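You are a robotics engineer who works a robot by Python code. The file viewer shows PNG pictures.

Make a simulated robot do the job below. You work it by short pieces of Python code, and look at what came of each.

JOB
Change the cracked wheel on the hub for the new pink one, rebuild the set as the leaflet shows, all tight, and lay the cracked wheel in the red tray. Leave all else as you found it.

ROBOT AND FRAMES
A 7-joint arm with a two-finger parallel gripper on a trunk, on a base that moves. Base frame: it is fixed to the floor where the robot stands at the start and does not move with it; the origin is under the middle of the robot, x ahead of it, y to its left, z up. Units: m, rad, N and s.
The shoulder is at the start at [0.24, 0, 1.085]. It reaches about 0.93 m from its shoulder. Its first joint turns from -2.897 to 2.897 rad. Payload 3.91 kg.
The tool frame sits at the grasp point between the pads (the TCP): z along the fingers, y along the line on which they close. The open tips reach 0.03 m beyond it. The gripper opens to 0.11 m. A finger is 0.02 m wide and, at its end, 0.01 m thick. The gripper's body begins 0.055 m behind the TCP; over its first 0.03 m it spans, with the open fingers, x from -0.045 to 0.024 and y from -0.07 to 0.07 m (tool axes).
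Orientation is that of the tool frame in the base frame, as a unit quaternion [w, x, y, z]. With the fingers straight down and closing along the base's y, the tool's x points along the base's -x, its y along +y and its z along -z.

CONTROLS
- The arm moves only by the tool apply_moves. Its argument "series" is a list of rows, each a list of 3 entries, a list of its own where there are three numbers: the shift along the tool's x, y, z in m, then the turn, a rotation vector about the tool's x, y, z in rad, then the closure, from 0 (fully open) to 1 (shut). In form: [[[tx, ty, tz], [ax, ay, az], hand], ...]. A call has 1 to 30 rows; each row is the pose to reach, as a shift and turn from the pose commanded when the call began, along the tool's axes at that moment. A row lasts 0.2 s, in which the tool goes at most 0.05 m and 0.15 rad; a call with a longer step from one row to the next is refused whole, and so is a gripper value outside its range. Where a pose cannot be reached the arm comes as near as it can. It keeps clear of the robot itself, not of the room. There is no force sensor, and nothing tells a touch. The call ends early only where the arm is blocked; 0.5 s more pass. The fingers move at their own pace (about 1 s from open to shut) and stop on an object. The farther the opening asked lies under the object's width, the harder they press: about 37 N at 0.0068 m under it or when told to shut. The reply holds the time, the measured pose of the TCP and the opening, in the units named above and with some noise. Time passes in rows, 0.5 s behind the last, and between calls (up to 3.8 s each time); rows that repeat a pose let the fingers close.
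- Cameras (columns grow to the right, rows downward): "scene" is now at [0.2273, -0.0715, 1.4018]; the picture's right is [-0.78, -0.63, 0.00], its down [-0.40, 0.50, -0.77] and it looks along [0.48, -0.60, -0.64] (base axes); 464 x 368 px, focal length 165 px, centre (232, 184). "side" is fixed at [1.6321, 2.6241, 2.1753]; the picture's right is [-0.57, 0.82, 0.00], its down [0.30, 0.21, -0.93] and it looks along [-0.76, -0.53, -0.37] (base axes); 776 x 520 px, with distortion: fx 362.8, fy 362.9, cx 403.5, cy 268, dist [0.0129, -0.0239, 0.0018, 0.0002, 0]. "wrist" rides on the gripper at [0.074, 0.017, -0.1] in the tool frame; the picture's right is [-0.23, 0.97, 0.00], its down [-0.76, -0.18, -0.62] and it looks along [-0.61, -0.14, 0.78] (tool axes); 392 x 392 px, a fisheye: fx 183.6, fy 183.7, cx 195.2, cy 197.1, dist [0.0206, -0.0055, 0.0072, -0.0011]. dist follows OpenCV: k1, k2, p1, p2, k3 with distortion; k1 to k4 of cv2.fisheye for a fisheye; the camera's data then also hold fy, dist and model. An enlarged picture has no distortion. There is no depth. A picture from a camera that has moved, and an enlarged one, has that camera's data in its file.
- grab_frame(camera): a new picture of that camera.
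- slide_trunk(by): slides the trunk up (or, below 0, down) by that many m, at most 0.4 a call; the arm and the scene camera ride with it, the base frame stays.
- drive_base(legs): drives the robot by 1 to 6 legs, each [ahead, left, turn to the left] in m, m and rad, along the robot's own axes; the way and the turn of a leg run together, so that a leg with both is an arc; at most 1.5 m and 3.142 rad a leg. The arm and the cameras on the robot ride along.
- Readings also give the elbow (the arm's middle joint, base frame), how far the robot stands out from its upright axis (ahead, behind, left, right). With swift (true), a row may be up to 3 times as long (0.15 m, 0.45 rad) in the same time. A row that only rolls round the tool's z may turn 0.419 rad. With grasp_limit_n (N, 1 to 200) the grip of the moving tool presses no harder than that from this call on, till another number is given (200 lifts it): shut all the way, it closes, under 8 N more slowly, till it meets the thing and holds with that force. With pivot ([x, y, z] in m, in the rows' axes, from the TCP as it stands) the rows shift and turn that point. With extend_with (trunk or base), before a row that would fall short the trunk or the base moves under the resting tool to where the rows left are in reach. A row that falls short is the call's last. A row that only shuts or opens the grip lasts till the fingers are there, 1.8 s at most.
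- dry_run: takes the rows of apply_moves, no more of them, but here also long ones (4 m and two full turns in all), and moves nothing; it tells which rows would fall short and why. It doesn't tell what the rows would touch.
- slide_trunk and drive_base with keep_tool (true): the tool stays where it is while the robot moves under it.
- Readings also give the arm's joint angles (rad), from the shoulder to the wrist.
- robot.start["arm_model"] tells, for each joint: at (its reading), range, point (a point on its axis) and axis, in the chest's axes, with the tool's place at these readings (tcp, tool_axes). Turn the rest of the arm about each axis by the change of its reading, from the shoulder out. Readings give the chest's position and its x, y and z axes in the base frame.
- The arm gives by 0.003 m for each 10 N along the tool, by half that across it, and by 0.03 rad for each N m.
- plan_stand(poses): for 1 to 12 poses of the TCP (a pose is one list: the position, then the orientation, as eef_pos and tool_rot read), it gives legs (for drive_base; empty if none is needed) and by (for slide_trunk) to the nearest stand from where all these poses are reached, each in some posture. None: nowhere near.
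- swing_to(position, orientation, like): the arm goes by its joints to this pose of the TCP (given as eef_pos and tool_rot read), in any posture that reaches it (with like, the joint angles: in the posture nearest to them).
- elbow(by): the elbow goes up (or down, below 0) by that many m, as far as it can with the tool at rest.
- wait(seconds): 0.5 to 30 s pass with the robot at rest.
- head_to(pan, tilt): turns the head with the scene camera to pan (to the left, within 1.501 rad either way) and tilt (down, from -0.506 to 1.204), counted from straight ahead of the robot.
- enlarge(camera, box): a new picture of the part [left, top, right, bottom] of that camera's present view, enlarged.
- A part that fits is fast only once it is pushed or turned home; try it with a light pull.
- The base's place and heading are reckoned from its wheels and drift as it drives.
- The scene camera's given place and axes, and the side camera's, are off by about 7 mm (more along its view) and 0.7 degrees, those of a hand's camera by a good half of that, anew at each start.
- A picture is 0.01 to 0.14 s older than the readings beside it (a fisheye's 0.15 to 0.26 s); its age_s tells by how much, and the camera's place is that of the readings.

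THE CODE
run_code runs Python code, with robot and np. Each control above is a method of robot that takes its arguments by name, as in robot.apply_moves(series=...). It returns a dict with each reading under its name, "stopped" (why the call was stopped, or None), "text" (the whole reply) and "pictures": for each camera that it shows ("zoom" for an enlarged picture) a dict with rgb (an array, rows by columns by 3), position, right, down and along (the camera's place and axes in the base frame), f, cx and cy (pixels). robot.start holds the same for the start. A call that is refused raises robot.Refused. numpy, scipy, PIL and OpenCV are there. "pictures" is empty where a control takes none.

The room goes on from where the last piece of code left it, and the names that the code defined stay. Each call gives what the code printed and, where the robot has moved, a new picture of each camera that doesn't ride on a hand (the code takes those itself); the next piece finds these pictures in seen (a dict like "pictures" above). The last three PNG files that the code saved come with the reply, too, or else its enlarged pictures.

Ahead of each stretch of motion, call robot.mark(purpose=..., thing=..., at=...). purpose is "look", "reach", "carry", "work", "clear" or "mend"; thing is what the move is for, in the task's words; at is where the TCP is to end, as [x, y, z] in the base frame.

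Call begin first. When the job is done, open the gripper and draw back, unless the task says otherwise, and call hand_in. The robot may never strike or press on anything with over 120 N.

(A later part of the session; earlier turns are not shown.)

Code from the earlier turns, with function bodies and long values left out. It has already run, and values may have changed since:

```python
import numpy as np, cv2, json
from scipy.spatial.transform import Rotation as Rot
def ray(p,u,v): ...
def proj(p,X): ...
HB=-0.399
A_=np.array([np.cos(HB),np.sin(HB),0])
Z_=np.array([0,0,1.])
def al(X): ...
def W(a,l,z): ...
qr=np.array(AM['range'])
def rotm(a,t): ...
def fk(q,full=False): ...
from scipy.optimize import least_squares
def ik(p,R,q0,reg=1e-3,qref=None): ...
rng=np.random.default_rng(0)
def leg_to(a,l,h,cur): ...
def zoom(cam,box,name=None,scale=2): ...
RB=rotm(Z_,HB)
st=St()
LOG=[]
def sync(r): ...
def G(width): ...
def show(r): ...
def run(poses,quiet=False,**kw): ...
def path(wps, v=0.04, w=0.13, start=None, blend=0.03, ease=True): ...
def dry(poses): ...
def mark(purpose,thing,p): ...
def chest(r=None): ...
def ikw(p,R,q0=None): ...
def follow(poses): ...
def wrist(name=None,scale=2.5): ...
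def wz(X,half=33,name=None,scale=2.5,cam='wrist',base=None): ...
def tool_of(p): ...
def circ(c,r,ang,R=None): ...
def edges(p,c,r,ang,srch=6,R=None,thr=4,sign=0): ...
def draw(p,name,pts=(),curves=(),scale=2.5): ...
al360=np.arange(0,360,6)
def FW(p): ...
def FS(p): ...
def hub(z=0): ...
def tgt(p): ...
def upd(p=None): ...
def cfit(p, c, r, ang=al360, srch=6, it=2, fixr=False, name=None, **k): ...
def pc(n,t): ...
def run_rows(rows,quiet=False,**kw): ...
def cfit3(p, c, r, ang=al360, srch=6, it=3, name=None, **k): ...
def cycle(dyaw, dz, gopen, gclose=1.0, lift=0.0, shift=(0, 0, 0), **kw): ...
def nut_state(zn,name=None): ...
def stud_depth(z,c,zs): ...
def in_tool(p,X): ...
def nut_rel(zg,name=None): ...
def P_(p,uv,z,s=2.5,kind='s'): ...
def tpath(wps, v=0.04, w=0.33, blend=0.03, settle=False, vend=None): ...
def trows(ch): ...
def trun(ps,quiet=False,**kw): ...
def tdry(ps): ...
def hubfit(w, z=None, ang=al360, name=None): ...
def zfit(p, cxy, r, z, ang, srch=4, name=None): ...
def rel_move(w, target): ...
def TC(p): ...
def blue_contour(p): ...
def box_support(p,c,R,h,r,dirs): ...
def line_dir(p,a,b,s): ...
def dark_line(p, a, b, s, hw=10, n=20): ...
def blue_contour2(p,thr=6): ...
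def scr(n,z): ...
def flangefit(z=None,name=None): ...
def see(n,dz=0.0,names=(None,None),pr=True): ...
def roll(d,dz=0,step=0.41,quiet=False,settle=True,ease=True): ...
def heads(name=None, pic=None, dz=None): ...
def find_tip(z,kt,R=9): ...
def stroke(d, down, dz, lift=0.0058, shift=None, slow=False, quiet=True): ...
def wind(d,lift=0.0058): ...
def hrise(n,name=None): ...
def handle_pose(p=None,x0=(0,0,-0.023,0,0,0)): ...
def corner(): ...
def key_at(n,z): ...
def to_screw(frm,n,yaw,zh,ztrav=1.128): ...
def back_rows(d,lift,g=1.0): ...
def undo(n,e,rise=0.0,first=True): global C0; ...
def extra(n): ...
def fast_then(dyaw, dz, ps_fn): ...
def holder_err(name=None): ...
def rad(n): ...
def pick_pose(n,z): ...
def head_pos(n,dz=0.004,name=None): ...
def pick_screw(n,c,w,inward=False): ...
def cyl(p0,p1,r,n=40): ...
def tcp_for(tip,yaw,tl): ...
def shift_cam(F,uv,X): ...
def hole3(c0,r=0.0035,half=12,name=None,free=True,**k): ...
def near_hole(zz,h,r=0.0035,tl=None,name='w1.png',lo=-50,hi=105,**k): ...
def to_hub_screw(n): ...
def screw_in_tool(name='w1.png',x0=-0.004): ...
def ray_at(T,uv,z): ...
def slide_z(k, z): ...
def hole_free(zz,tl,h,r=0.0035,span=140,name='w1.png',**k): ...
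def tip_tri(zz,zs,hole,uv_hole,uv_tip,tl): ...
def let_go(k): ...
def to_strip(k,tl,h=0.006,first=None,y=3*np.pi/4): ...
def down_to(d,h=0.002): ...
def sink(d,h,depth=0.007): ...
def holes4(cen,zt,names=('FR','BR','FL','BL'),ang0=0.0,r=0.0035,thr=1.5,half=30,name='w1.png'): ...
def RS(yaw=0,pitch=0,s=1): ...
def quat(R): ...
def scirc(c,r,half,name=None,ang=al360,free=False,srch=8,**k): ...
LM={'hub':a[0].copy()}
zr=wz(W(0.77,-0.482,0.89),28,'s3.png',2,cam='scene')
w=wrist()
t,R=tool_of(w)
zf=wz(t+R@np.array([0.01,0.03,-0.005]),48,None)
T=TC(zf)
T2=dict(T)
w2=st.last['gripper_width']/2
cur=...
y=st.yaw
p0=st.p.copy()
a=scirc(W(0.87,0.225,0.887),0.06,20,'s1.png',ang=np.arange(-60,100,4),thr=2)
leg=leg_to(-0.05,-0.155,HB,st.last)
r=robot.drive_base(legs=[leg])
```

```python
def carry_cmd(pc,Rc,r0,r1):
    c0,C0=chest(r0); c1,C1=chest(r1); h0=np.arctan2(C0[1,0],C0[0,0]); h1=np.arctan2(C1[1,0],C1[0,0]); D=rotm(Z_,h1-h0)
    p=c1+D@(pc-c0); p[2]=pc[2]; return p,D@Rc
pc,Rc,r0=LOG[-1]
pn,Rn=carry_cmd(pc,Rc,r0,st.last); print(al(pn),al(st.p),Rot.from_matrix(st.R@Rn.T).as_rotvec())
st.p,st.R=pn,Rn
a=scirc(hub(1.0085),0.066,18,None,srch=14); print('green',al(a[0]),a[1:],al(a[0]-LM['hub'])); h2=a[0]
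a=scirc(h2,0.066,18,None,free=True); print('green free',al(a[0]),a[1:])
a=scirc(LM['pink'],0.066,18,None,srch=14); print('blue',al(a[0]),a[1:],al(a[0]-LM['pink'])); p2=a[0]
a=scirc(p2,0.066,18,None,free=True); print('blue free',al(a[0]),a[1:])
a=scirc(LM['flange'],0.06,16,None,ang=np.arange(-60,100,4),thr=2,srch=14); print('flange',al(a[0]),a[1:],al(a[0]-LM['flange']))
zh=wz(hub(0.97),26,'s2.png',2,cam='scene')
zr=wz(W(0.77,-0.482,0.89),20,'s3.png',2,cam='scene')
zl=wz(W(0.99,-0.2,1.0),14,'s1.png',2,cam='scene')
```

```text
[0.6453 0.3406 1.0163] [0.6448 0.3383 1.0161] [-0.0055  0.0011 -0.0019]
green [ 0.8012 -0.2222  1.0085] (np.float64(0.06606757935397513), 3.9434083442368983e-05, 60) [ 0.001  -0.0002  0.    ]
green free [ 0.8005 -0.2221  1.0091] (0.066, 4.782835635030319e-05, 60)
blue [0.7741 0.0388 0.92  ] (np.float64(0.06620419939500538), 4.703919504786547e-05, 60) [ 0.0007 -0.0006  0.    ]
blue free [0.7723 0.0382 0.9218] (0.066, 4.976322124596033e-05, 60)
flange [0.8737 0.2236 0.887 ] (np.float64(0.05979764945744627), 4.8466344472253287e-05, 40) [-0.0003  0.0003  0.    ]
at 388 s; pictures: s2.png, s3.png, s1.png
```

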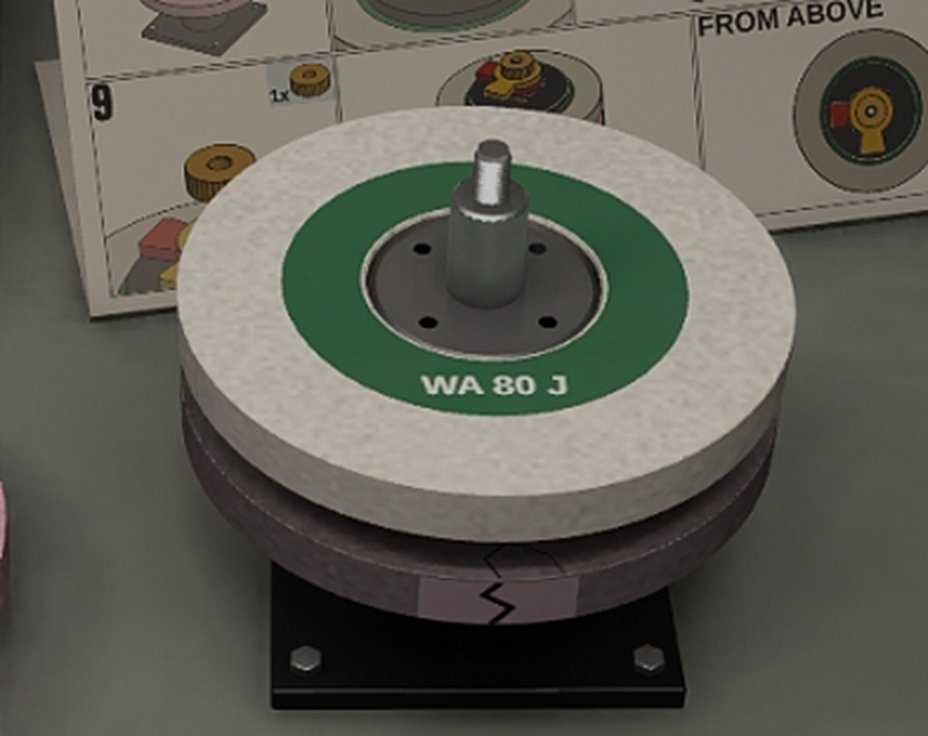

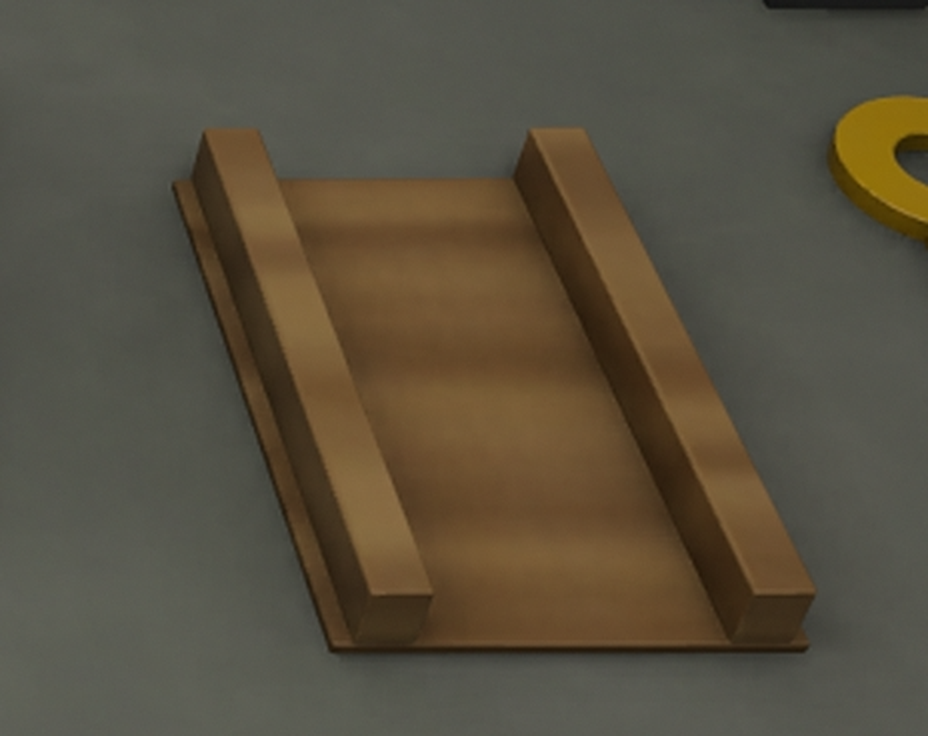

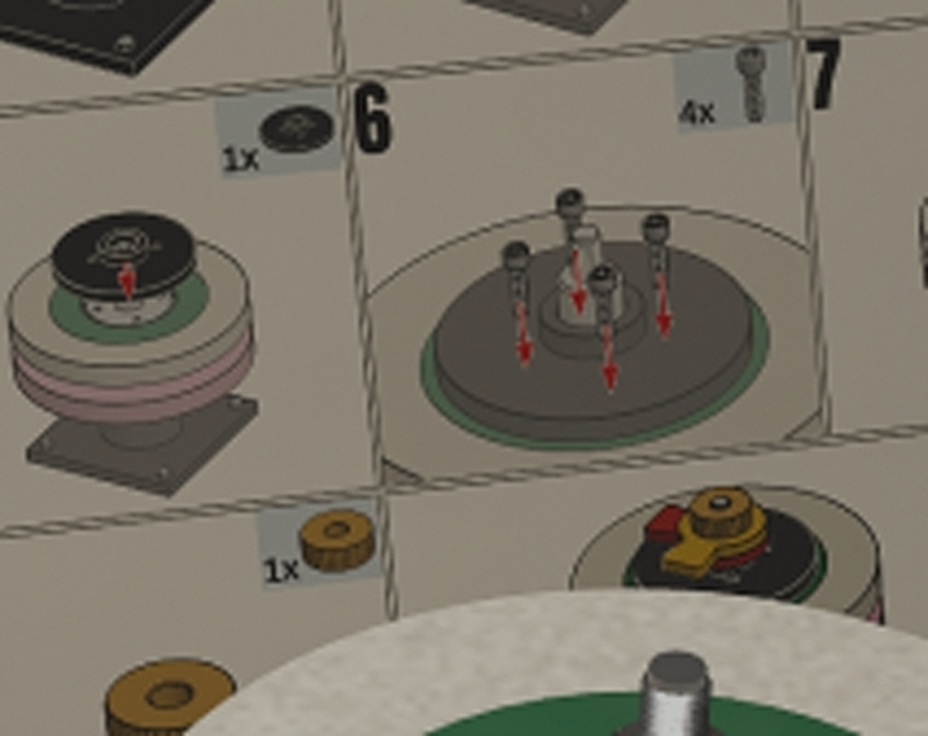

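```python
R0s=RS(0,0,-1); print(np.round(RB.T@R0s,3))
PRE=W(0.65,-0.2225,0.9995)
def pitchR(p,yaw=0): return RS(yaw,p,-1)
print(np.round(RB.T@pitchR(np.pi/2),3),np.round(RB.T@st.R,3))
ps=path([(W(0.63,0.08,1.03),pitchR(0.75),G(0.035)),(W(0.615,-0.17,1.005),pitchR(0.05),G(0.028)),(W(0.625,-0.2225,0.9995),R0s,G(0.028)),(PRE,R0s,G(0.028))],w=0.135)
ps.append(ps[-1]); print(len(ps)); dry(ps)
Q=follow(ps); print(np.round(Q[::3],2)); print(np.round(Q[-1],2))
```

```text
[[-0.  0.  1.]
 [-1.  0.  0.]
 [ 0. -1.  0.]]
[[-0. -1.  0.]
 [-1. -0.  0.]
 [ 0. -0. -1.]] [[-0.011 -1.     0.   ]
 [-1.     0.011  0.   ]
 [ 0.     0.    -1.   ]]
18
would fall short: row 11, 12, 13, 14, 15, 16, 17, 18 (row 11: joint 4 at its end (1 is at the shoulder); short by 0.017 m and 0.052 rad; another posture of the arm reaches the last pose; with extend_with the robot looks for a place from which the rows are in reach)
[[-1.38  1.64  1.52  1.1   1.52  1.59  1.85  0.  ]
 [-1.66  1.53  1.42  1.76  1.63  1.3   1.47  0.  ]
 [-1.79  1.35  1.43  2.22  1.99  1.09  1.12  0.  ]
 [-1.81  1.04  1.62  2.53  2.61  1.07  0.87  0.  ]
 [-2.69  0.28  2.57  2.57  2.86  0.86  1.61  0.12]
 [-2.51  0.27  2.57  2.47  2.86  0.67  1.64  0.27]]
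[-2.51  0.24  2.57  2.44  2.86  0.67  1.66  0.27]
at 388 s; pictures: scene, side
```

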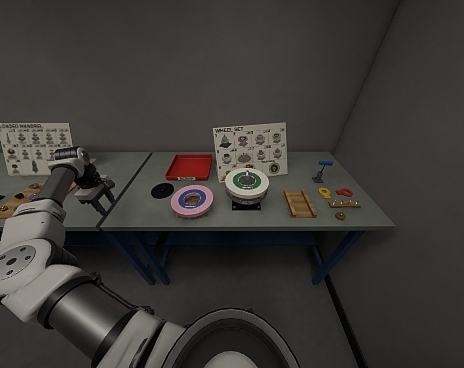

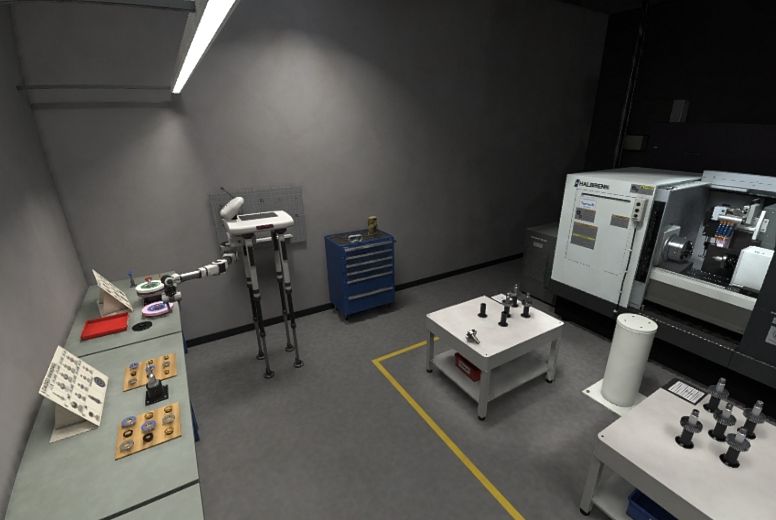

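```python
for q4 in (0.035,0.6,1.2,1.8,2.2,2.4,2.565):
    q=np.array([0,1,0,q4,0,0,0.]); pp,RR,P,Ax=fk(q,True); wc=pp-RR[:,2]*0.205
    print(q4,np.linalg.norm(wc-np.array([0.1,0,0])))
def ik_at(p,R,sh,q0,**k):
    c=sh-0.1*A_; return ik(RB.T@(p-c),RB.T@R,q0,**k)
def sols(p,R,sh,n=24):
    out=[]
    for i in range(n):
        q0=rng.uniform(qr[:,0]*0.8,qr[:,1]*0.8); q0[3]=2.0
        q,e=ik_at(p,R,sh,q0)
        if e<2e-3:
            pp,RR,P,Ax=fk(q,True); out.append(np.r_[q,np.min(np.minimum(q-qr[:,0],qr[:,1]-q)),P[3]])
    return np.array(out)
sh=W(0.191,-0.154,1.164)
o=sols(PRE,R0s,sh); print(np.round(o[np.argsort(o[:,0])],2))
```

```text
0.035 0.7211425545196102
0.6 0.708717812089441
1.2 0.6341103065440359
1.8 0.5028596175801567
2.2 0.38950119377379716
2.4 0.32668998036298935
2.565 0.2723847972783184
[[-1.58  0.54  2.09  2.45  0.63 -0.98 -2.5   0.11  0.13  0.17 -0.32]
 [-1.56  0.56  2.08  2.45 -2.5   0.99  0.62  0.11  0.13  0.18 -0.31]
 [-1.26 -0.8   1.12  2.45 -0.36 -0.68 -0.56  0.11  0.05 -0.25 -0.26]
 [-1.21 -0.73  1.11  2.45  2.85  0.66  2.46  0.01  0.05 -0.22 -0.28]
 [-1.2  -0.72  1.11  2.45  2.86  0.65  2.43  0.    0.05 -0.22 -0.28]
 [-1.2  -0.72  1.11  2.45  2.86  0.65  2.43  0.    0.05 -0.22 -0.28]
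 [-1.2  -0.72  1.11  2.45  2.86  0.65  2.43  0.    0.05 -0.22 -0.28]
 [-1.19 -0.71  1.11  2.45 -0.27 -0.65 -0.72  0.11  0.05 -0.22 -0.28]
 [-1.01 -0.52  1.04  2.45 -0.06 -0.61 -1.08  0.12  0.04 -0.15 -0.32]
 [-0.96 -0.47  1.01  2.45 -0.   -0.61 -1.17  0.12  0.04 -0.14 -0.33]
 [-0.88  1.59  2.18  2.45  0.45 -1.65  2.75  0.11  0.35  0.26 -0.01]
 [ 0.98 -0.27 -0.64  2.45 -2.62  0.79  1.02  0.11  0.08  0.07 -0.35]
 [ 1.06 -0.29 -0.7   2.45 -2.61  0.8   0.98  0.11  0.08  0.08 -0.35]
 [ 1.09 -0.3  -0.72  2.45  0.54 -0.81 -2.17  0.11  0.08  0.08 -0.35]
 [ 1.2  -0.33 -0.81  2.45  0.56 -0.83 -2.23  0.11  0.09  0.1  -0.35]
 [ 1.24 -0.34 -0.84  2.45 -2.58  0.84  0.89  0.11  0.09  0.1  -0.35]
 [ 1.49 -0.48 -1.01  2.45  0.62 -0.94 -2.43  0.11  0.12  0.15 -0.33]
 [ 2.73  0.26 -2.54  2.45 -2.86  0.65  1.5   0.    0.05 -0.04 -0.36]]
at 388 s; pictures: none, as the robot has not moved
```

```python
s=robot.grab_frame(camera='scene')['pictures']['scene']
z1=zoom('scene',[212,120,290,182],'s1.png',2.2)
z2=zoom('scene',[240,124,278,154],'s2.png',2.2)
sd=robot.grab_frame(camera='side')['pictures']['side']
z3=wz(hub(0.98),14,'s3.png',1.5,cam='side',base=sd)
```

```text
at 388 s; pictures: s1.png, s2.png, s3.png
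```

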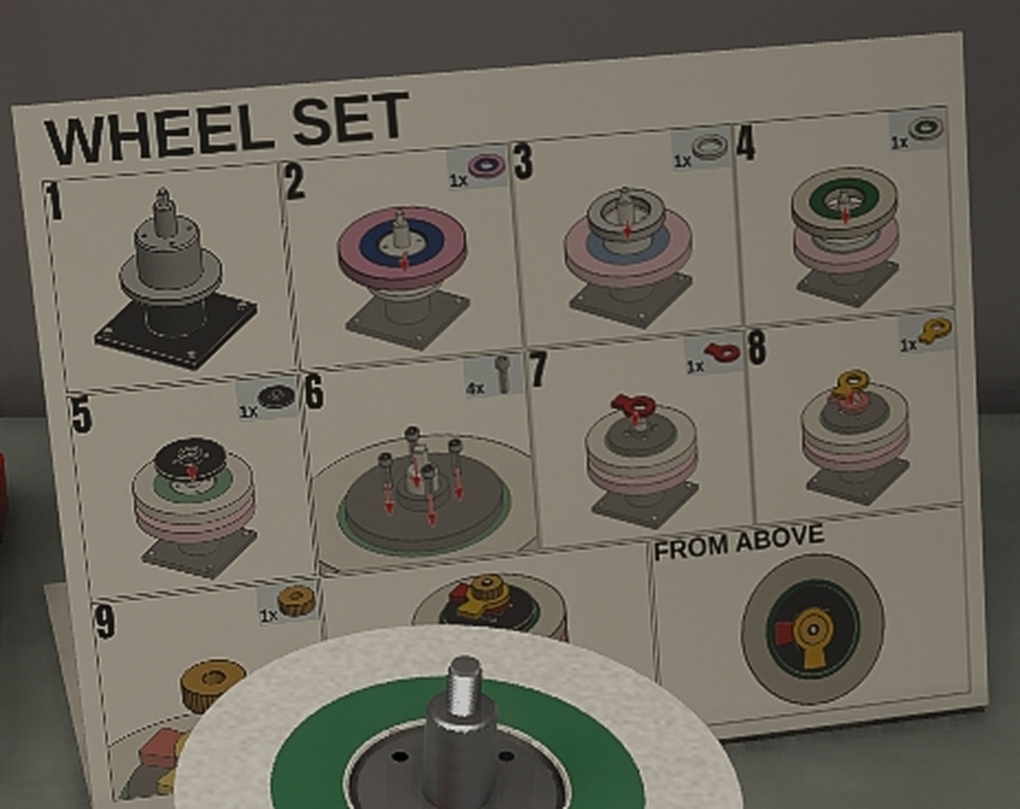

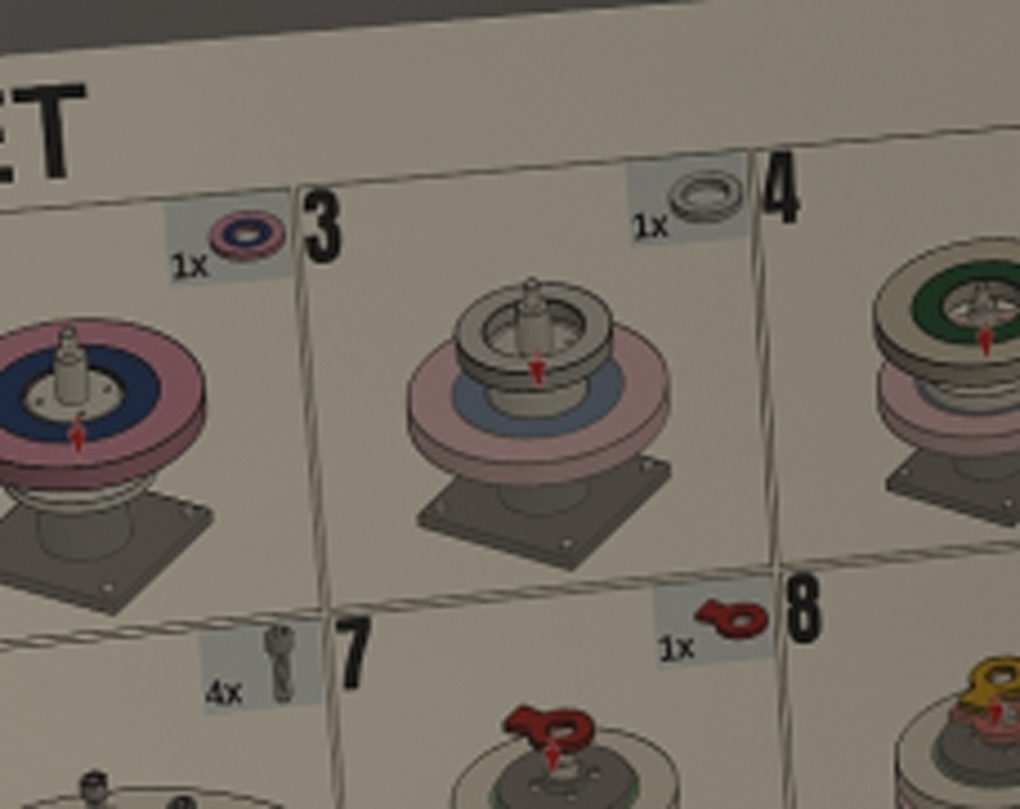

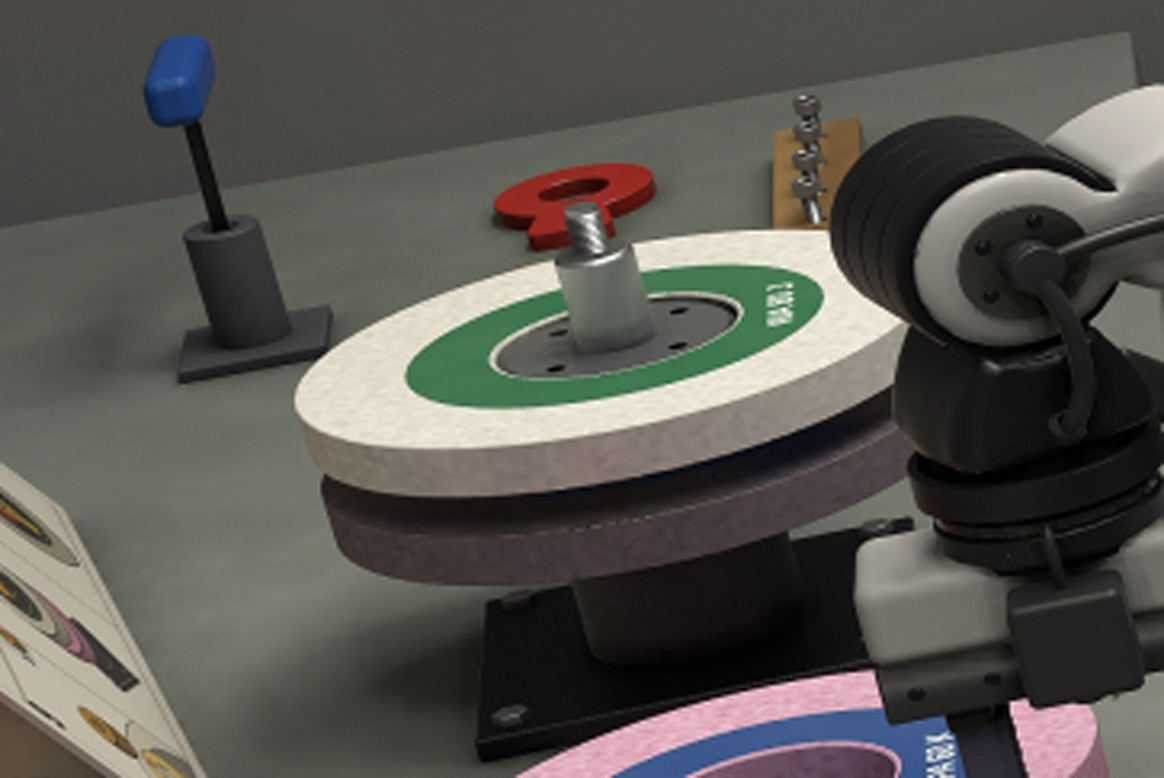

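```python
def sim(seq,sh,q0,pull=0.0,qref=None):
    q=np.array(q0,float); out=[]; p0,R0_=seq[0][1:3]
    q,e=ik_at(p0,R0_,sh,q)
    for name,p1,R1 in seq:
        n=max(int(np.linalg.norm(p1-p0)/0.03),int(np.linalg.norm(Rot.from_matrix(R1@R0_.T).as_rotvec())/0.1),1); mm=9; em=0; m6=9
        rv=Rot.from_matrix(R1@R0_.T).as_rotvec()
        for s_ in np.arange(1,n+1)/n:
            q,e=ik_at(p0+(p1-p0)*s_,Rot.from_rotvec(rv*s_).as_matrix()@R0_,sh,q); mm=min(mm,np.min(np.minimum(q-qr[:,0],qr[:,1]-q))); em=max(em,e); m6=min(m6,abs(q[5]))
        pp,RR,P,Ax=fk(q,True)
        print('%-9s'%name,np.round(q,2),'margin %.2f err %.3f |q6| %.2f'%(mm,em,m6),'elb',np.round(al(sh-0.1*A_+RB@P[3]),2))
        p0,R0_=p1,R1
R1s=RS(0,0,1); TD=RS(0,np.pi/2,1)
seq=[('pre',W(0.65,-0.2225,0.9995),R1s),('grasp',W(0.706,-0.2225,0.9985),R1s),('up',W(0.706,-0.2225,1.09),R1s),('over',W(0.67,-0.482,1.06),R1s),('rest',W(0.67,-0.482,0.91),R1s),('out',W(0.62,-0.482,0.91),R1s),
('mid',W(0.66,-0.40,1.05),RS(0,0.7,1)),('spacer',W(0.76,-0.2225,1.0),TD),('sup',W(0.76,-0.2225,1.1),TD),('sput',W(0.725,-0.482,0.952),TD),('mid',W(0.66,-0.36,1.05),RS(0,0.8,1)),
('pre2',W(0.65,-0.2225,0.9585),R1s),('crack',W(0.706,-0.2225,0.9585),R1s),('up',W(0.706,-0.2225,1.09),R1s),('left',W(0.62,0.27,1.02),R1s),('park',W(0.60,0.27,0.887),R1s),('out',W(0.55,0.27,0.887),R1s),('pinkpre',W(0.62,0.04,0.91),R1s),('pink',W(0.68,0.04,0.91),R1s),('up',W(0.69,0.03,1.09),R1s),('hub',W(0.706,-0.2225,1.09),R1s),('down',W(0.706,-0.2225,0.9585),R1s)]
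for sh in (W(0.191,-0.154,1.164),W(0.14,-0.17,1.164)):
    print(al(sh)); sim(seq,sh,[-1.3,1.0,2.0,2.4,0.6,-1.3,0.2])
```

```text
[ 0.191 -0.154  1.164]
pre       [-1.24  0.99  2.02  2.45  0.64 -1.28  0.2 ] margin 0.11 err 0.000 |q6| 1.28 elb [0.32 0.11 0.95]
grasp     [-1.14  0.99  1.89  2.3   0.57 -1.2   0.18] margin 0.26 err 0.000 |q6| 1.20 elb [0.34 0.1  0.96]
up        [-1.05  1.1   1.65  2.4   0.3  -1.32  0.31] margin 0.16 err 0.000 |q6| 1.24 elb [0.38 0.11 1.  ]
over      [-0.19  1.03  1.52  2.03  0.53 -1.76  0.27] margin 0.18 err 0.000 |q6| 1.40 elb [ 0.5  -0.13  0.98]
rest      [-0.25  0.88  1.77  1.82  0.71 -1.64  0.01] margin 0.27 err 0.000 |q6| 1.64 elb [ 0.46 -0.12  0.93]
out       [-0.25  0.85  1.83  1.92  0.77 -1.75  0.04] margin 0.26 err 0.000 |q6| 1.75 elb [ 0.45 -0.12  0.92]
mid       [-0.3   1.05  1.2   2.17 -0.29 -2.01  0.4 ] margin 0.00 err 0.000 |q6| 1.76 elb [ 0.5  -0.09  0.99]
spacer    [-0.53  1.25  1.08  1.5  -1.18 -2.01  0.77] margin 0.00 err 0.000 |q6| 2.01 elb [ 0.51 -0.01  1.07]
sup       [-0.53  1.51  1.12  1.43 -1.43 -2.01  0.72] margin 0.00 err 0.000 |q6| 2.01 elb [0.52 0.   1.16]
sput      [-0.04  1.36  1.29  1.24 -1.28 -1.76  0.43] margin 0.02 err 0.000 |q6| 1.76 elb [ 0.55 -0.17  1.1 ]
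mid       [-0.52  1.44  1.41  2.21 -0.77 -1.79  0.07] margin 0.22 err 0.000 |q6| 1.76 elb [ 0.52 -0.01  1.12]
pre2      [-0.93  1.44  2.23  2.38  0.59 -1.6  -0.33] margin 0.12 err 0.000 |q6| 1.60 elb [0.43 0.11 1.09]
crack     [-0.89  1.45  2.15  2.24  0.51 -1.48 -0.37] margin 0.33 err 0.000 |q6| 1.48 elb [0.44 0.1  1.1 ]
up        [-0.95  1.64  1.85  2.4   0.18 -1.46 -0.24] margin 0.16 err 0.000 |q6| 1.46 elb [0.43 0.12 1.18]
left      [-1.91  1.67  2.04  1.81  1.84 -0.49 -1.8 ] margin 0.11 err 0.000 |q6| 0.18 elb [0.1  0.2  1.19]
park      [-1.86  1.47  2.22  1.63  1.98 -0.65 -1.76] margin 0.35 err 0.000 |q6| 0.53 elb [0.12 0.2  1.11]
out       [-1.95  1.52  2.28  1.7   2.02 -0.71 -1.78] margin 0.29 err 0.000 |q6| 0.71 elb [0.08 0.19 1.12]
pinkpre   [-1.94  1.24  2.21  2.2   1.16 -0.53 -0.55] margin 0.32 err 0.000 |q6| 0.35 elb [0.1  0.17 1.03]
pink      [-1.76  1.21  2.11  2.07  1.03 -0.55 -0.51] margin 0.41 err 0.000 |q6| 0.54 elb [0.16 0.18 1.02]
up        [-1.68  1.66  1.84  2.31  0.45 -0.68 -0.42] margin 0.25 err 0.000 |q6| 0.58 elb [0.18 0.21 1.19]
hub       [-0.97  1.57  1.82  2.4   0.2  -1.45 -0.17] margin 0.13 err 0.000 |q6| 0.78 elb [0.42 0.12 1.16]
down      [-0.93  1.4   2.13  2.24  0.54 -1.45 -0.31] margin 0.19 err 0.000 |q6| 1.45 elb [0.43 0.11 1.08]
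[ 0.14  -0.17   1.164]
pre       [-1.2   1.01  1.91  2.33  0.56 -1.18  0.17] margin 0.24 err 0.000 |q6| 1.18 elb [0.28 0.1  0.96]
grasp     [-1.09  1.03  1.8   2.16  0.51 -1.1   0.14] margin 0.40 err 0.000 |q6| 1.10 elb [0.31 0.08 0.97]
up        [-1.03  1.16  1.61  2.26  0.25 -1.21  0.25] margin 0.31 err 0.000 |q6| 1.14 elb [0.34 0.09 1.02]
over      [-0.25  1.1   1.53  1.95  0.45 -1.64  0.21] margin 0.32 err 0.000 |q6| 1.28 elb [ 0.46 -0.13  1.  ]
rest      [-0.28  0.94  1.75  1.74  0.65 -1.54 -0.04] margin 0.38 err 0.000 |q6| 1.54 elb [ 0.43 -0.12  0.95]
out       [-0.3   0.91  1.82  1.86  0.7  -1.65 -0.01] margin 0.36 err 0.000 |q6| 1.65 elb [ 0.42 -0.12  0.94]
mid       [-0.35  1.06  1.17  2.06 -0.32 -1.88  0.47] margin 0.12 err 0.000 |q6| 1.65 elb [ 0.45 -0.09  1.  ]
spacer    [-0.42  1.25  0.96  1.26 -1.03 -2.01  0.96] margin 0.00 err 0.000 |q6| 1.89 elb [ 0.47 -0.05  1.07]
sup       [-0.44  1.52  1.07  1.18 -1.31 -2.01  0.9 ] margin 0.00 err 0.000 |q6| 2.01 elb [ 0.48 -0.05  1.16]
sput      [ 0.02  1.36  1.2   1.02 -1.19 -1.76  0.61] margin 0.02 err 0.000 |q6| 1.76 elb [ 0.49 -0.21  1.1 ]
mid       [-0.54  1.34  1.34  2.09 -0.69 -1.75  0.26] margin 0.24 err 0.000 |q6| 1.75 elb [ 0.46 -0.02  1.09]
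pre2      [-1.09  1.23  2.07  2.26  0.62 -1.3  -0.14] margin 0.25 err 0.000 |q6| 1.30 elb [0.32 0.11 1.03]
crack     [-1.01  1.24  1.98  2.1   0.56 -1.21 -0.17] margin 0.46 err 0.000 |q6| 1.21 elb [0.35 0.1  1.03]
up        [-1.    1.42  1.72  2.26  0.22 -1.27 -0.02] margin 0.31 err 0.000 |q6| 1.23 elb [0.36 0.11 1.1 ]
left      [-1.88  1.16  1.56  1.66  0.59  0.24 -0.18] margin 0.26 err 0.000 |q6| 0.04 elb [0.07 0.15 1.02]
park      [-1.92  0.84  1.54  1.48  0.64  0.44  0.09] margin 0.94 err 0.000 |q6| 0.28 elb [0.08 0.09 0.92]
out       [-2.08  0.85  1.62  1.57  0.65  0.48  0.08] margin 0.78 err 0.000 |q6| 0.48 elb [0.04 0.08 0.92]
pinkpre   [-1.99  0.9   1.99  2.07  0.71 -0.22  0.06] margin 0.50 err 0.000 |q6| 0.03 elb [0.06 0.09 0.93]
pink      [-1.77  0.89  1.86  1.92  0.68 -0.25  0.06] margin 0.57 err 0.000 |q6| 0.24 elb [0.12 0.1  0.93]
up        [-1.62  1.39  1.68  2.15  0.2  -0.54  0.01] margin 0.42 err 0.000 |q6| 0.32 elb [0.16 0.18 1.1 ]
hub       [-1.02  1.3   1.67  2.26  0.24 -1.24  0.11] margin 0.29 err 0.000 |q6| 0.63 elb [0.35 0.11 1.06]
down      [-1.06  1.13  1.93  2.1   0.59 -1.15 -0.06] margin 0.33 err 0.000 |q6| 1.15 elb [0.33 0.09 1.  ]
at 388 s; pictures: none, as the robot has not moved
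```

```python
def fkw(q):
    c,C=chest(); pp,RR,P,Ax=fk(q,True); return c+C@pp,C@RR,c+P@C.T
HULL=np.array([[x,y,z] for x in(-0.045,0.024) for y in(-0.07,0.07) for z in(-0.055,-0.12)]+[[x,y,0.032] for x in(-0.01,0.01) for y in(-0.035,0.035)]+[[0.1,y,z] for y in(-0.01,0.04) for z in(-0.08,-0.13)])
def swing_sim(q1,n=10,q0=None):
    q0=np.array(st.last['joint angles']) if q0 is None else q0
    for s_ in np.linspace(0,1,n+1):
        p,R,P=fkw(q0+(q1-q0)*s_); H=np.array([al(p+R@h) for h in HULL])
        print(np.round(al(p),3),'z-axis',np.round(RB.T@R[:,2],2),'amax %.3f zmin %.3f'%(H[:,0].max(),H[:,2].min()),'elb',np.round(al(P[3]),2))
SW=W(0.635,-0.2,1.005)
for like in ([-1.1,1.2,2.05,2.45,0.6,-1.4,0.0],):
    q1,e=ikw(SW,R1s,np.array(like)); print(np.round(q1,2),e); swing_sim(q1,12)
```

```text
[-1.22  1.25  2.09  2.51  0.61 -1.39 -0.02] 1.9298187472838816e-07
[0.645 0.34  1.016] z-axis [ 0. -0. -1.] amax 0.716 zmin 0.984 elb [0.32 0.18 1.19]
[0.708 0.289 0.984] z-axis [ 0.2  -0.03 -0.98] amax 0.766 zmin 0.945 elb [0.32 0.18 1.18]
[0.761 0.222 0.961] z-axis [ 0.38 -0.12 -0.92] amax 0.806 zmin 0.917 elb [0.33 0.18 1.17]
[0.798 0.147 0.947] z-axis [ 0.54 -0.24 -0.81] amax 0.845 zmin 0.901 elb [0.33 0.18 1.15]
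[0.82  0.068 0.944] z-axis [ 0.65 -0.36 -0.67] amax 0.868 zmin 0.900 elb [0.33 0.18 1.14]
[ 0.827 -0.006  0.95 ] z-axis [ 0.74 -0.46 -0.49] amax 0.874 zmin 0.912 elb [0.33 0.18 1.13]
[ 0.82  -0.072  0.963] z-axis [ 0.79 -0.52 -0.31] amax 0.868 zmin 0.921 elb [0.33 0.17 1.11]
[ 0.804 -0.124  0.978] z-axis [ 0.84 -0.53 -0.14] amax 0.851 zmin 0.941 elb [0.34 0.17 1.1 ]
[ 0.78  -0.162  0.994] z-axis [ 0.88 -0.48 -0.  ] amax 0.826 zmin 0.930 elb [0.34 0.17 1.09]
[ 0.751 -0.186  1.005] z-axis [ 0.92 -0.39  0.09] amax 0.795 zmin 0.918 elb [0.34 0.16 1.07]
[ 0.717 -0.199  1.011] z-axis [ 0.96 -0.26  0.12] amax 0.758 zmin 0.914 elb [0.34 0.16 1.06]
[ 0.679 -0.203  1.011] z-axis [ 0.99 -0.13  0.09] amax 0.716 zmin 0.921 elb [0.34 0.15 1.05]
[ 0.635 -0.2    1.005] z-axis [ 1.  0. -0.] amax 0.667 zmin 0.935 elb [0.34 0.15 1.03]
at 388 s; pictures: none, as the robot has not moved
```

```python
for SW in (W(0.62,0.14,1.09),W(0.63,0.06,1.10)):
    q1,e=ikw(SW,R1s,np.array([-1.7,1.6,1.9,2.2,0.6,-0.6,-0.4])); print(np.round(q1,2),e); swing_sim(q1,10)
    sim([('sw',SW,R1s),('pre',W(0.65,-0.2225,0.9995),R1s)],W(0.191,-0.154,1.164),q1)
```

```text
[-2.04  1.55  1.78  2.24  0.75 -0.27 -0.62] 4.021509171975553e-05
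[0.645 0.34  1.016] z-axis [ 0. -0. -1.] amax 0.716 zmin 0.984 elb [0.32 0.18 1.19]
[0.664 0.328 1.003] z-axis [ 0.17 -0.02 -0.99] amax 0.727 zmin 0.966 elb [0.3  0.19 1.19]
[0.679 0.309 0.996] z-axis [ 0.33 -0.06 -0.94] amax 0.730 zmin 0.954 elb [0.27 0.2  1.19]
[0.69  0.286 0.994] z-axis [ 0.48 -0.1  -0.87] amax 0.736 zmin 0.951 elb [0.24 0.2  1.18]
[0.696 0.259 0.998] z-axis [ 0.62 -0.15 -0.77] amax 0.740 zmin 0.958 elb [0.22 0.21 1.18]
[0.696 0.232 1.006] z-axis [ 0.73 -0.19 -0.65] amax 0.737 zmin 0.975 elb [0.19 0.21 1.17]
[0.691 0.206 1.02 ] z-axis [ 0.83 -0.21 -0.52] amax 0.728 zmin 0.989 elb [0.16 0.21 1.17]
[0.681 0.183 1.037] z-axis [ 0.9  -0.21 -0.37] amax 0.715 zmin 0.989 elb [0.14 0.2  1.16]
[0.666 0.164 1.055] z-axis [ 0.96 -0.17 -0.23] amax 0.701 zmin 0.988 elb [0.11 0.2  1.16]
[0.645 0.15  1.073] z-axis [ 0.99 -0.1  -0.11] amax 0.680 zmin 0.998 elb [0.09 0.19 1.15]
[0.62 0.14 1.09] z-axis [ 1. -0.  0.] amax 0.652 zmin 1.020 elb [0.06 0.18 1.15]
sw        [-2.03  1.55  1.78  2.24  0.75 -0.27 -0.62] margin 0.32 err 0.000 |q6| 0.27 elb [0.06 0.18 1.15]
pre       [-1.11  1.22  2.06  2.45  0.59 -1.43 -0.02] margin 0.03 err 0.000 |q6| 0.38 elb [0.37 0.13 1.02]
[-1.92  1.66  1.82  2.41  0.54 -0.54 -0.47] 3.432948078099269e-07
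[0.645 0.34  1.016] z-axis [ 0. -0. -1.] amax 0.716 zmin 0.984 elb [0.32 0.18 1.19]
[0.678 0.315 1.009] z-axis [ 0.2  -0.02 -0.98] amax 0.738 zmin 0.970 elb [0.3  0.19 1.19]
[0.704 0.282 1.008] z-axis [ 0.38 -0.08 -0.92] amax 0.751 zmin 0.965 elb [0.28 0.2  1.19]
[0.722 0.243 1.012] z-axis [ 0.54 -0.15 -0.83] amax 0.769 zmin 0.968 elb [0.26 0.2  1.19]
[0.731 0.203 1.022] z-axis [ 0.67 -0.22 -0.71] amax 0.777 zmin 0.982 elb [0.24 0.2  1.19]
[0.731 0.164 1.036] z-axis [ 0.78 -0.28 -0.56] amax 0.776 zmin 1.005 elb [0.21 0.21 1.19]
[0.724 0.129 1.052] z-axis [ 0.86 -0.3  -0.41] amax 0.765 zmin 1.024 elb [0.19 0.21 1.19]
[0.709 0.102 1.068] z-axis [ 0.92 -0.29 -0.27] amax 0.747 zmin 1.013 elb [0.17 0.21 1.19]
[0.688 0.081 1.083] z-axis [ 0.96 -0.23 -0.14] amax 0.724 zmin 1.010 elb [0.15 0.2  1.19]
[0.662 0.068 1.094] z-axis [ 0.99 -0.13 -0.05] amax 0.695 zmin 1.016 elb [0.12 0.2  1.19]
[0.63 0.06 1.1 ] z-axis [ 1.  0. -0.] amax 0.662 zmin 1.030 elb [0.1  0.2  1.19]
sw        [-1.92  1.66  1.82  2.41  0.54 -0.55 -0.47] margin 0.16 err 0.000 |q6| 0.55 elb [0.1  0.2  1.19]
pre       [-1.1   1.24  2.06  2.45  0.59 -1.45 -0.04] margin 0.02 err 0.000 |q6| 0.65 elb [0.37 0.13 1.03]
at 388 s; pictures: none, as the robot has not moved
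```

```python
SW=W(0.63,0.06,1.10); q1,e=ikw(SW,R1s,np.array([-1.7,1.6,1.9,2.2,0.6,-0.6,-0.4]))
mark('reach','white wheel',W(0.706,-0.2225,0.9985))
r=robot.swing_to(position=[float(v) for v in SW],orientation=quat(R1s),like=[float(v) for v in q1]); st.last=r; st.p,st.R=SW.copy(),R1s.copy(); show(r); print(r['stopped'])
PRE=W(0.652,-0.2225,0.9995)
ps=path([(W(0.655,-0.05,1.02),R1s,G(0.03)),(W(0.648,-0.19,1.0),R1s,G(0.027)),(PRE,R1s,G(0.027))]); ps.append(ps[-1]); dry(ps); print(np.round(follow(ps),2))
```

```text
t 391.4 stop None | alz [0.6292 0.0602 1.0991] yaw 2.554 err mm [-0.8  0.2 -0.9] rot [ 0.004 -0.002 -0.002] w 0.0507 
   q [-1.936, 1.648, 1.791, 2.412, 0.48, -0.522, -0.415] elb [0.1  0.19 1.18] trunk [-0.679, 0.003]
None
every row is in reach
[[-1.9   1.63  1.82  2.43  0.49 -0.58 -0.39  0.  ]
 [-1.82  1.59  1.89  2.45  0.51 -0.69 -0.34  0.  ]
 [-1.74  1.53  1.95  2.45  0.53 -0.79 -0.29  0.  ]
 [-1.65  1.47  2.    2.45  0.56 -0.88 -0.24  0.  ]
 [-1.56  1.41  2.03  2.47  0.56 -0.99 -0.18  0.  ]
 [-1.47  1.35  2.05  2.49  0.56 -1.11 -0.12  0.  ]
 [-1.36  1.29  2.06  2.49  0.57 -1.22 -0.05  0.  ]
 [-1.25  1.22  2.05  2.48  0.59 -1.32  0.    0.  ]
 [-1.18  1.18  2.04  2.46  0.59 -1.37  0.03  0.  ]
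 [-1.15  1.17  2.03  2.45  0.59 -1.39  0.05  0.  ]
 [-1.15  1.17  2.03  2.45  0.59 -1.39  0.05  0.  ]]
at 391 s; pictures: scene, side
```

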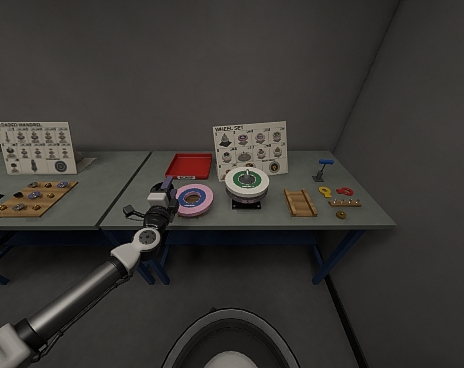

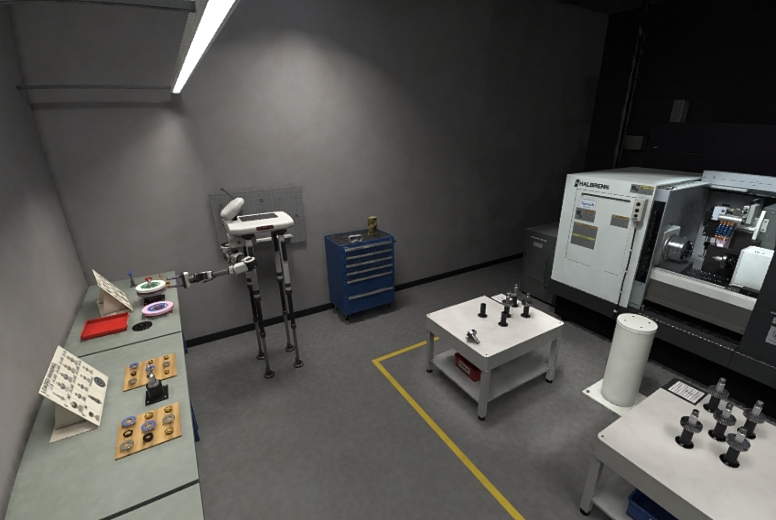

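```python
r=run(ps)
w=wrist('w0.png'); t,R=tool_of(w); print(al(t),np.round(RB.T@R,4))
zz=wz(W(0.715,-0.2225,0.99),45,'w1.png',2.5)
zs=wz(W(0.72,-0.2225,0.99),20,'s2.png',2,cam='scene')
```

```text
t 394.2 stop None | alz [ 0.6503 -0.2216  0.999 ] yaw 2.233 err mm [-1.7  0.9 -0.5] rot [ 0.003 -0.004 -0.002] w 0.0263 
   q [-1.145, 1.18, 2.032, 2.456, 0.59, -1.401, 0.037] elb [0.36 0.13 1.  ] trunk [-0.672, 0.01]
[ 0.6528 -0.2214  1.0009] [[ 0.0017 -0.0012  1.    ]
 [ 1.     -0.0011 -0.0017]
 [ 0.0011  1.      0.0012]]
at 394 s; pictures: scene, side, w0.png, w1.png, s2.png
```

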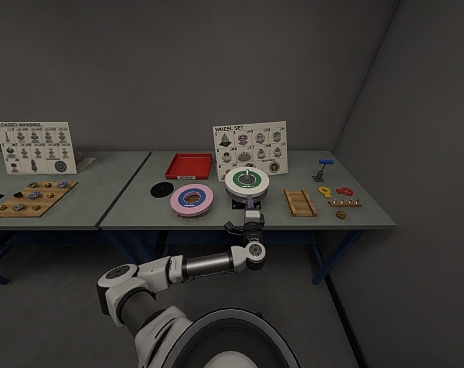

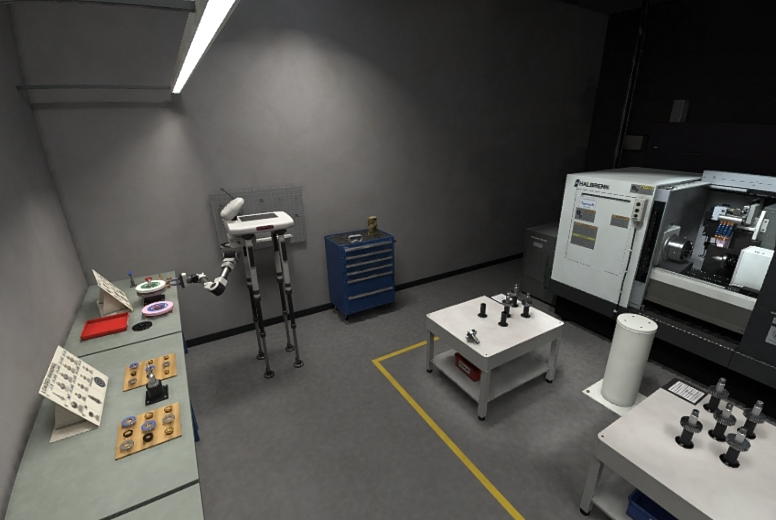

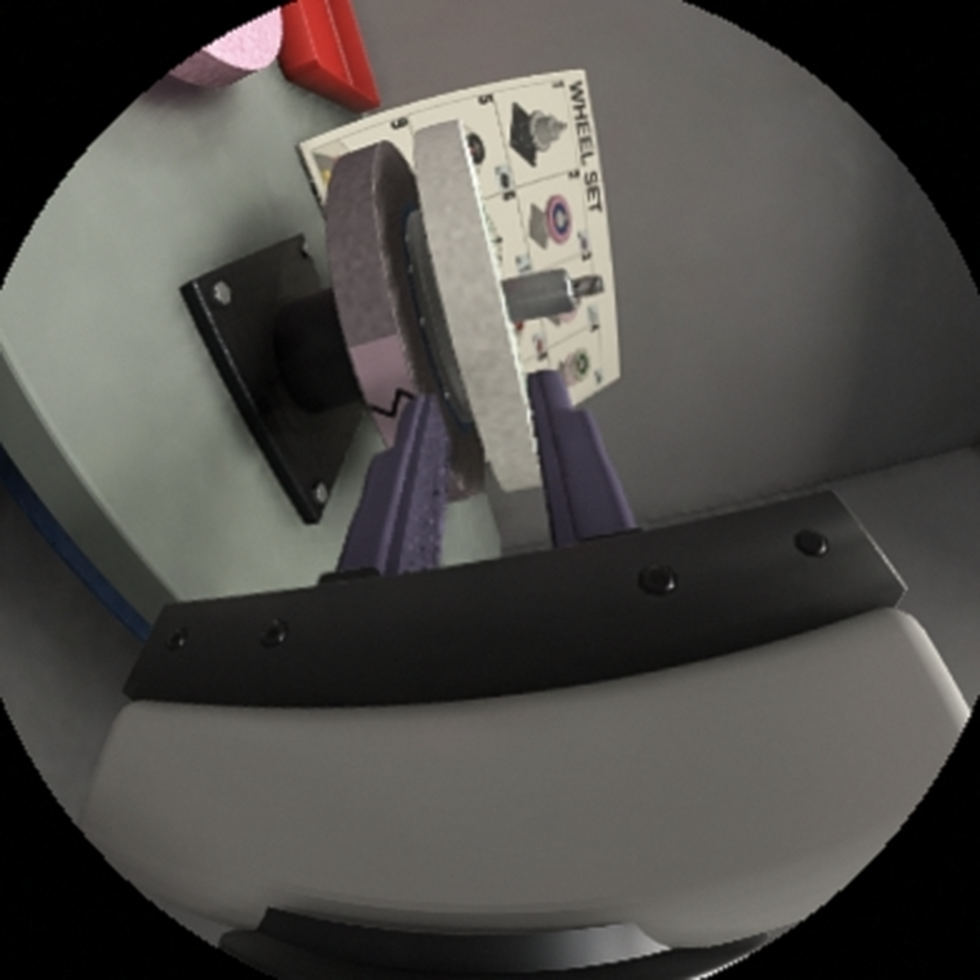

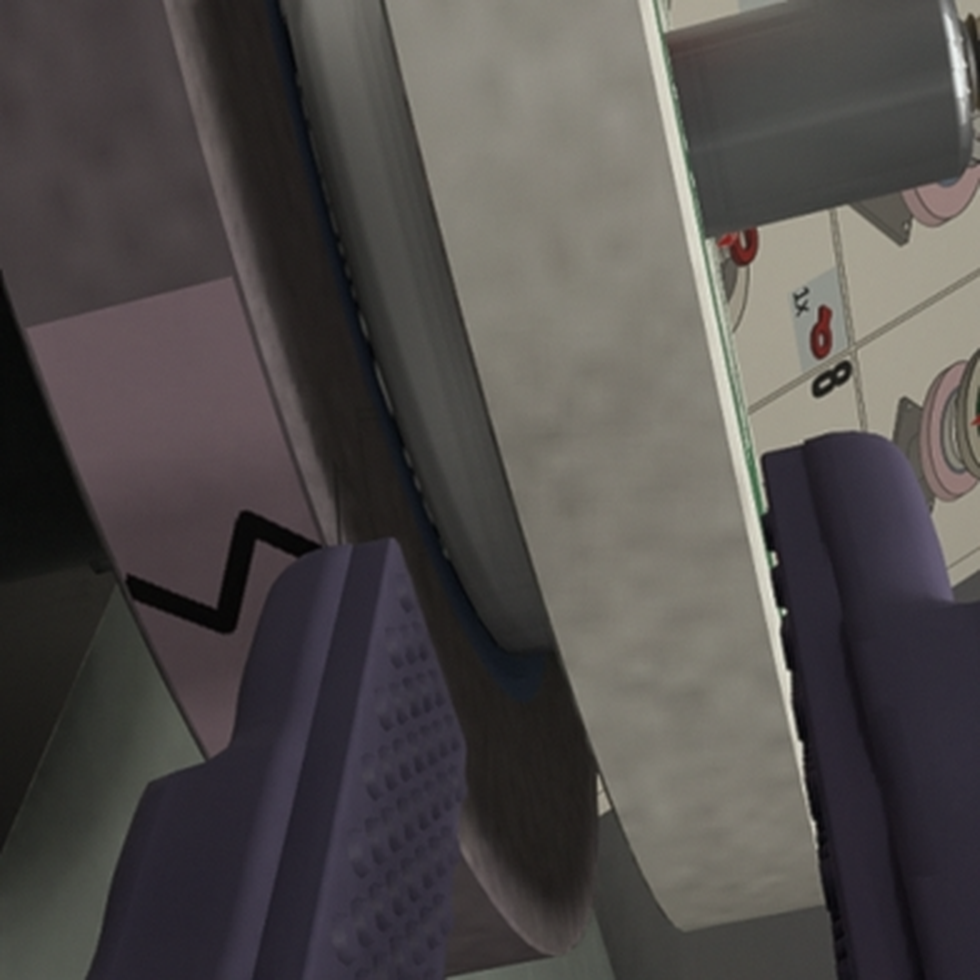

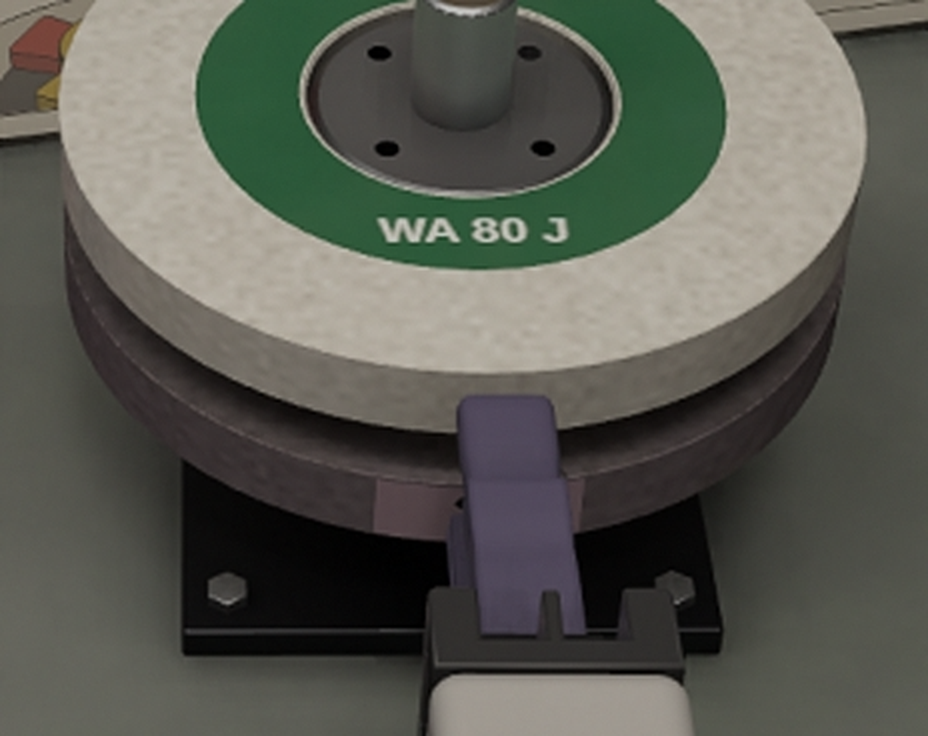

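```python
def imres(F,e,pts):
    # signed distance (px) of edge points e from the projected curve pts
    uv=proj(F,pts); d=np.linalg.norm(e[:,None]-uv[None],axis=2); i=np.clip(d.argmin(1),1,len(uv)-2)
    tt=uv[i+1]-uv[i-1]; tt/=np.linalg.norm(tt,axis=1)[:,None]+1e-12; dd=e-uv[i]
    return dd[:,0]*tt[:,1]-dd[:,1]*tt[:,0]
def ring_fit(items,c,Rw=None,free=(0,1,2,3,4),srch=(10,5,3),thr=3,name=None,verbose=True):
    # items: (F, dz, r, angles deg); circles about centre c with axes Rw
    c=np.array(c,float); Rw=RB.copy() if Rw is None else Rw.copy(); free=list(free)
    for sr in srch:
        E=[edges(F,c+Rw[:,2]*dz,r,np.radians(an),sr,R=Rw,thr=thr) for F,dz,r,an in items]
        def mk(v):
            u=np.zeros(5); u[free]=v; return c+RB@u[:3], Rot.from_rotvec(RB@np.r_[u[3:]*10,0]).as_matrix()@Rw
        def f(v):
            cc,RR=mk(v); out=[]
            for (F,dz,r,an),e in zip(items,E):
                if len(e): out.append(imres(F,e,circ(cc+RR[:,2]*dz,r,np.radians(np.linspace(min(an)-12,max(an)+12,400)),RR)))
            return np.concatenate(out)
        s=least_squares(f,np.zeros(len(free)),loss='cauchy',f_scale=0.4,x_scale=1e-3,diff_step=None); c,Rw=mk(s.x)
    n=RB.T@Rw[:,2]
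    if verbose: print('centre',al(c),'normal (a,l)',np.round(n[:2],4),'res',round(float(np.median(abs(s.fun))),3),[len(e) for e in E])
    if name:
        for k,nm in enumerate(name if isinstance(name,(list,tuple)) else [name]):
            Fs_=[]; [Fs_.append(it[0]) for it in items if not any(it[0] is x for x in Fs_)]; F0=Fs_[k]
            draw(F0,nm,[e for it,e in zip(items,E) if it[0] is F0],[circ(c+Rw[:,2]*dz,r,np.radians(np.linspace(min(an)-12,max(an)+12,80)),Rw) for F,dz,r,an in items if F is F0],scale=2.5 if F0['rgb'].shape[1]<400 else 2)
    return c,Rw
zb=wz(W(0.73,-0.195,0.99),85); Fb=FW(zb)
an=np.arange(110,186,2.)
c,Rw=ring_fit([(Fb,0.0,0.1,an),(Fb,-0.02,0.1,np.arange(110,200,2.)),(Fb,-0.04,0.1,np.arange(110,170,2.)),(Fb,-0.06,0.1,np.arange(110,180,2.))],hub(1.0085),free=(0,1,2),name='w1.png',srch=(6,3,2))
print('in tool',in_tool(zb,c))
c2,_=ring_fit([(FW(zz),0.0,0.1,np.arange(160,195,1.)),(FW(zz),-0.02,0.1,np.arange(160,210,1.))],c,free=(0,2),name='w2.png'); print(in_tool(zz,c2))
for uv in [(553,648),(505,648)]: 
    o,d=ray(FW(zz),uv[0]/2.5,uv[1]/2.5); v=(hub(0)-o)[:2]; dh=d[:2]/np.linalg.norm(d[:2]); print('spacer r',abs(v[0]*dh[1]-v[1]*dh[0]))
```

```text
centre [ 0.7957 -0.2273  1.0089] normal (a,l) [0. 0.] res 0.11 [2, 21, 2, 5]
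in tool [-0.0056  0.0078  0.143 ]
centre [ 0.8071 -0.2273  1.0063] normal (a,l) [0. 0.] res 0.779 [0, 22]
[-0.0056  0.0052  0.1543]
spacer r 0.057200034099429864
spacer r 0.05585974219759712
at 394 s; pictures: w1.png, w2.png
```

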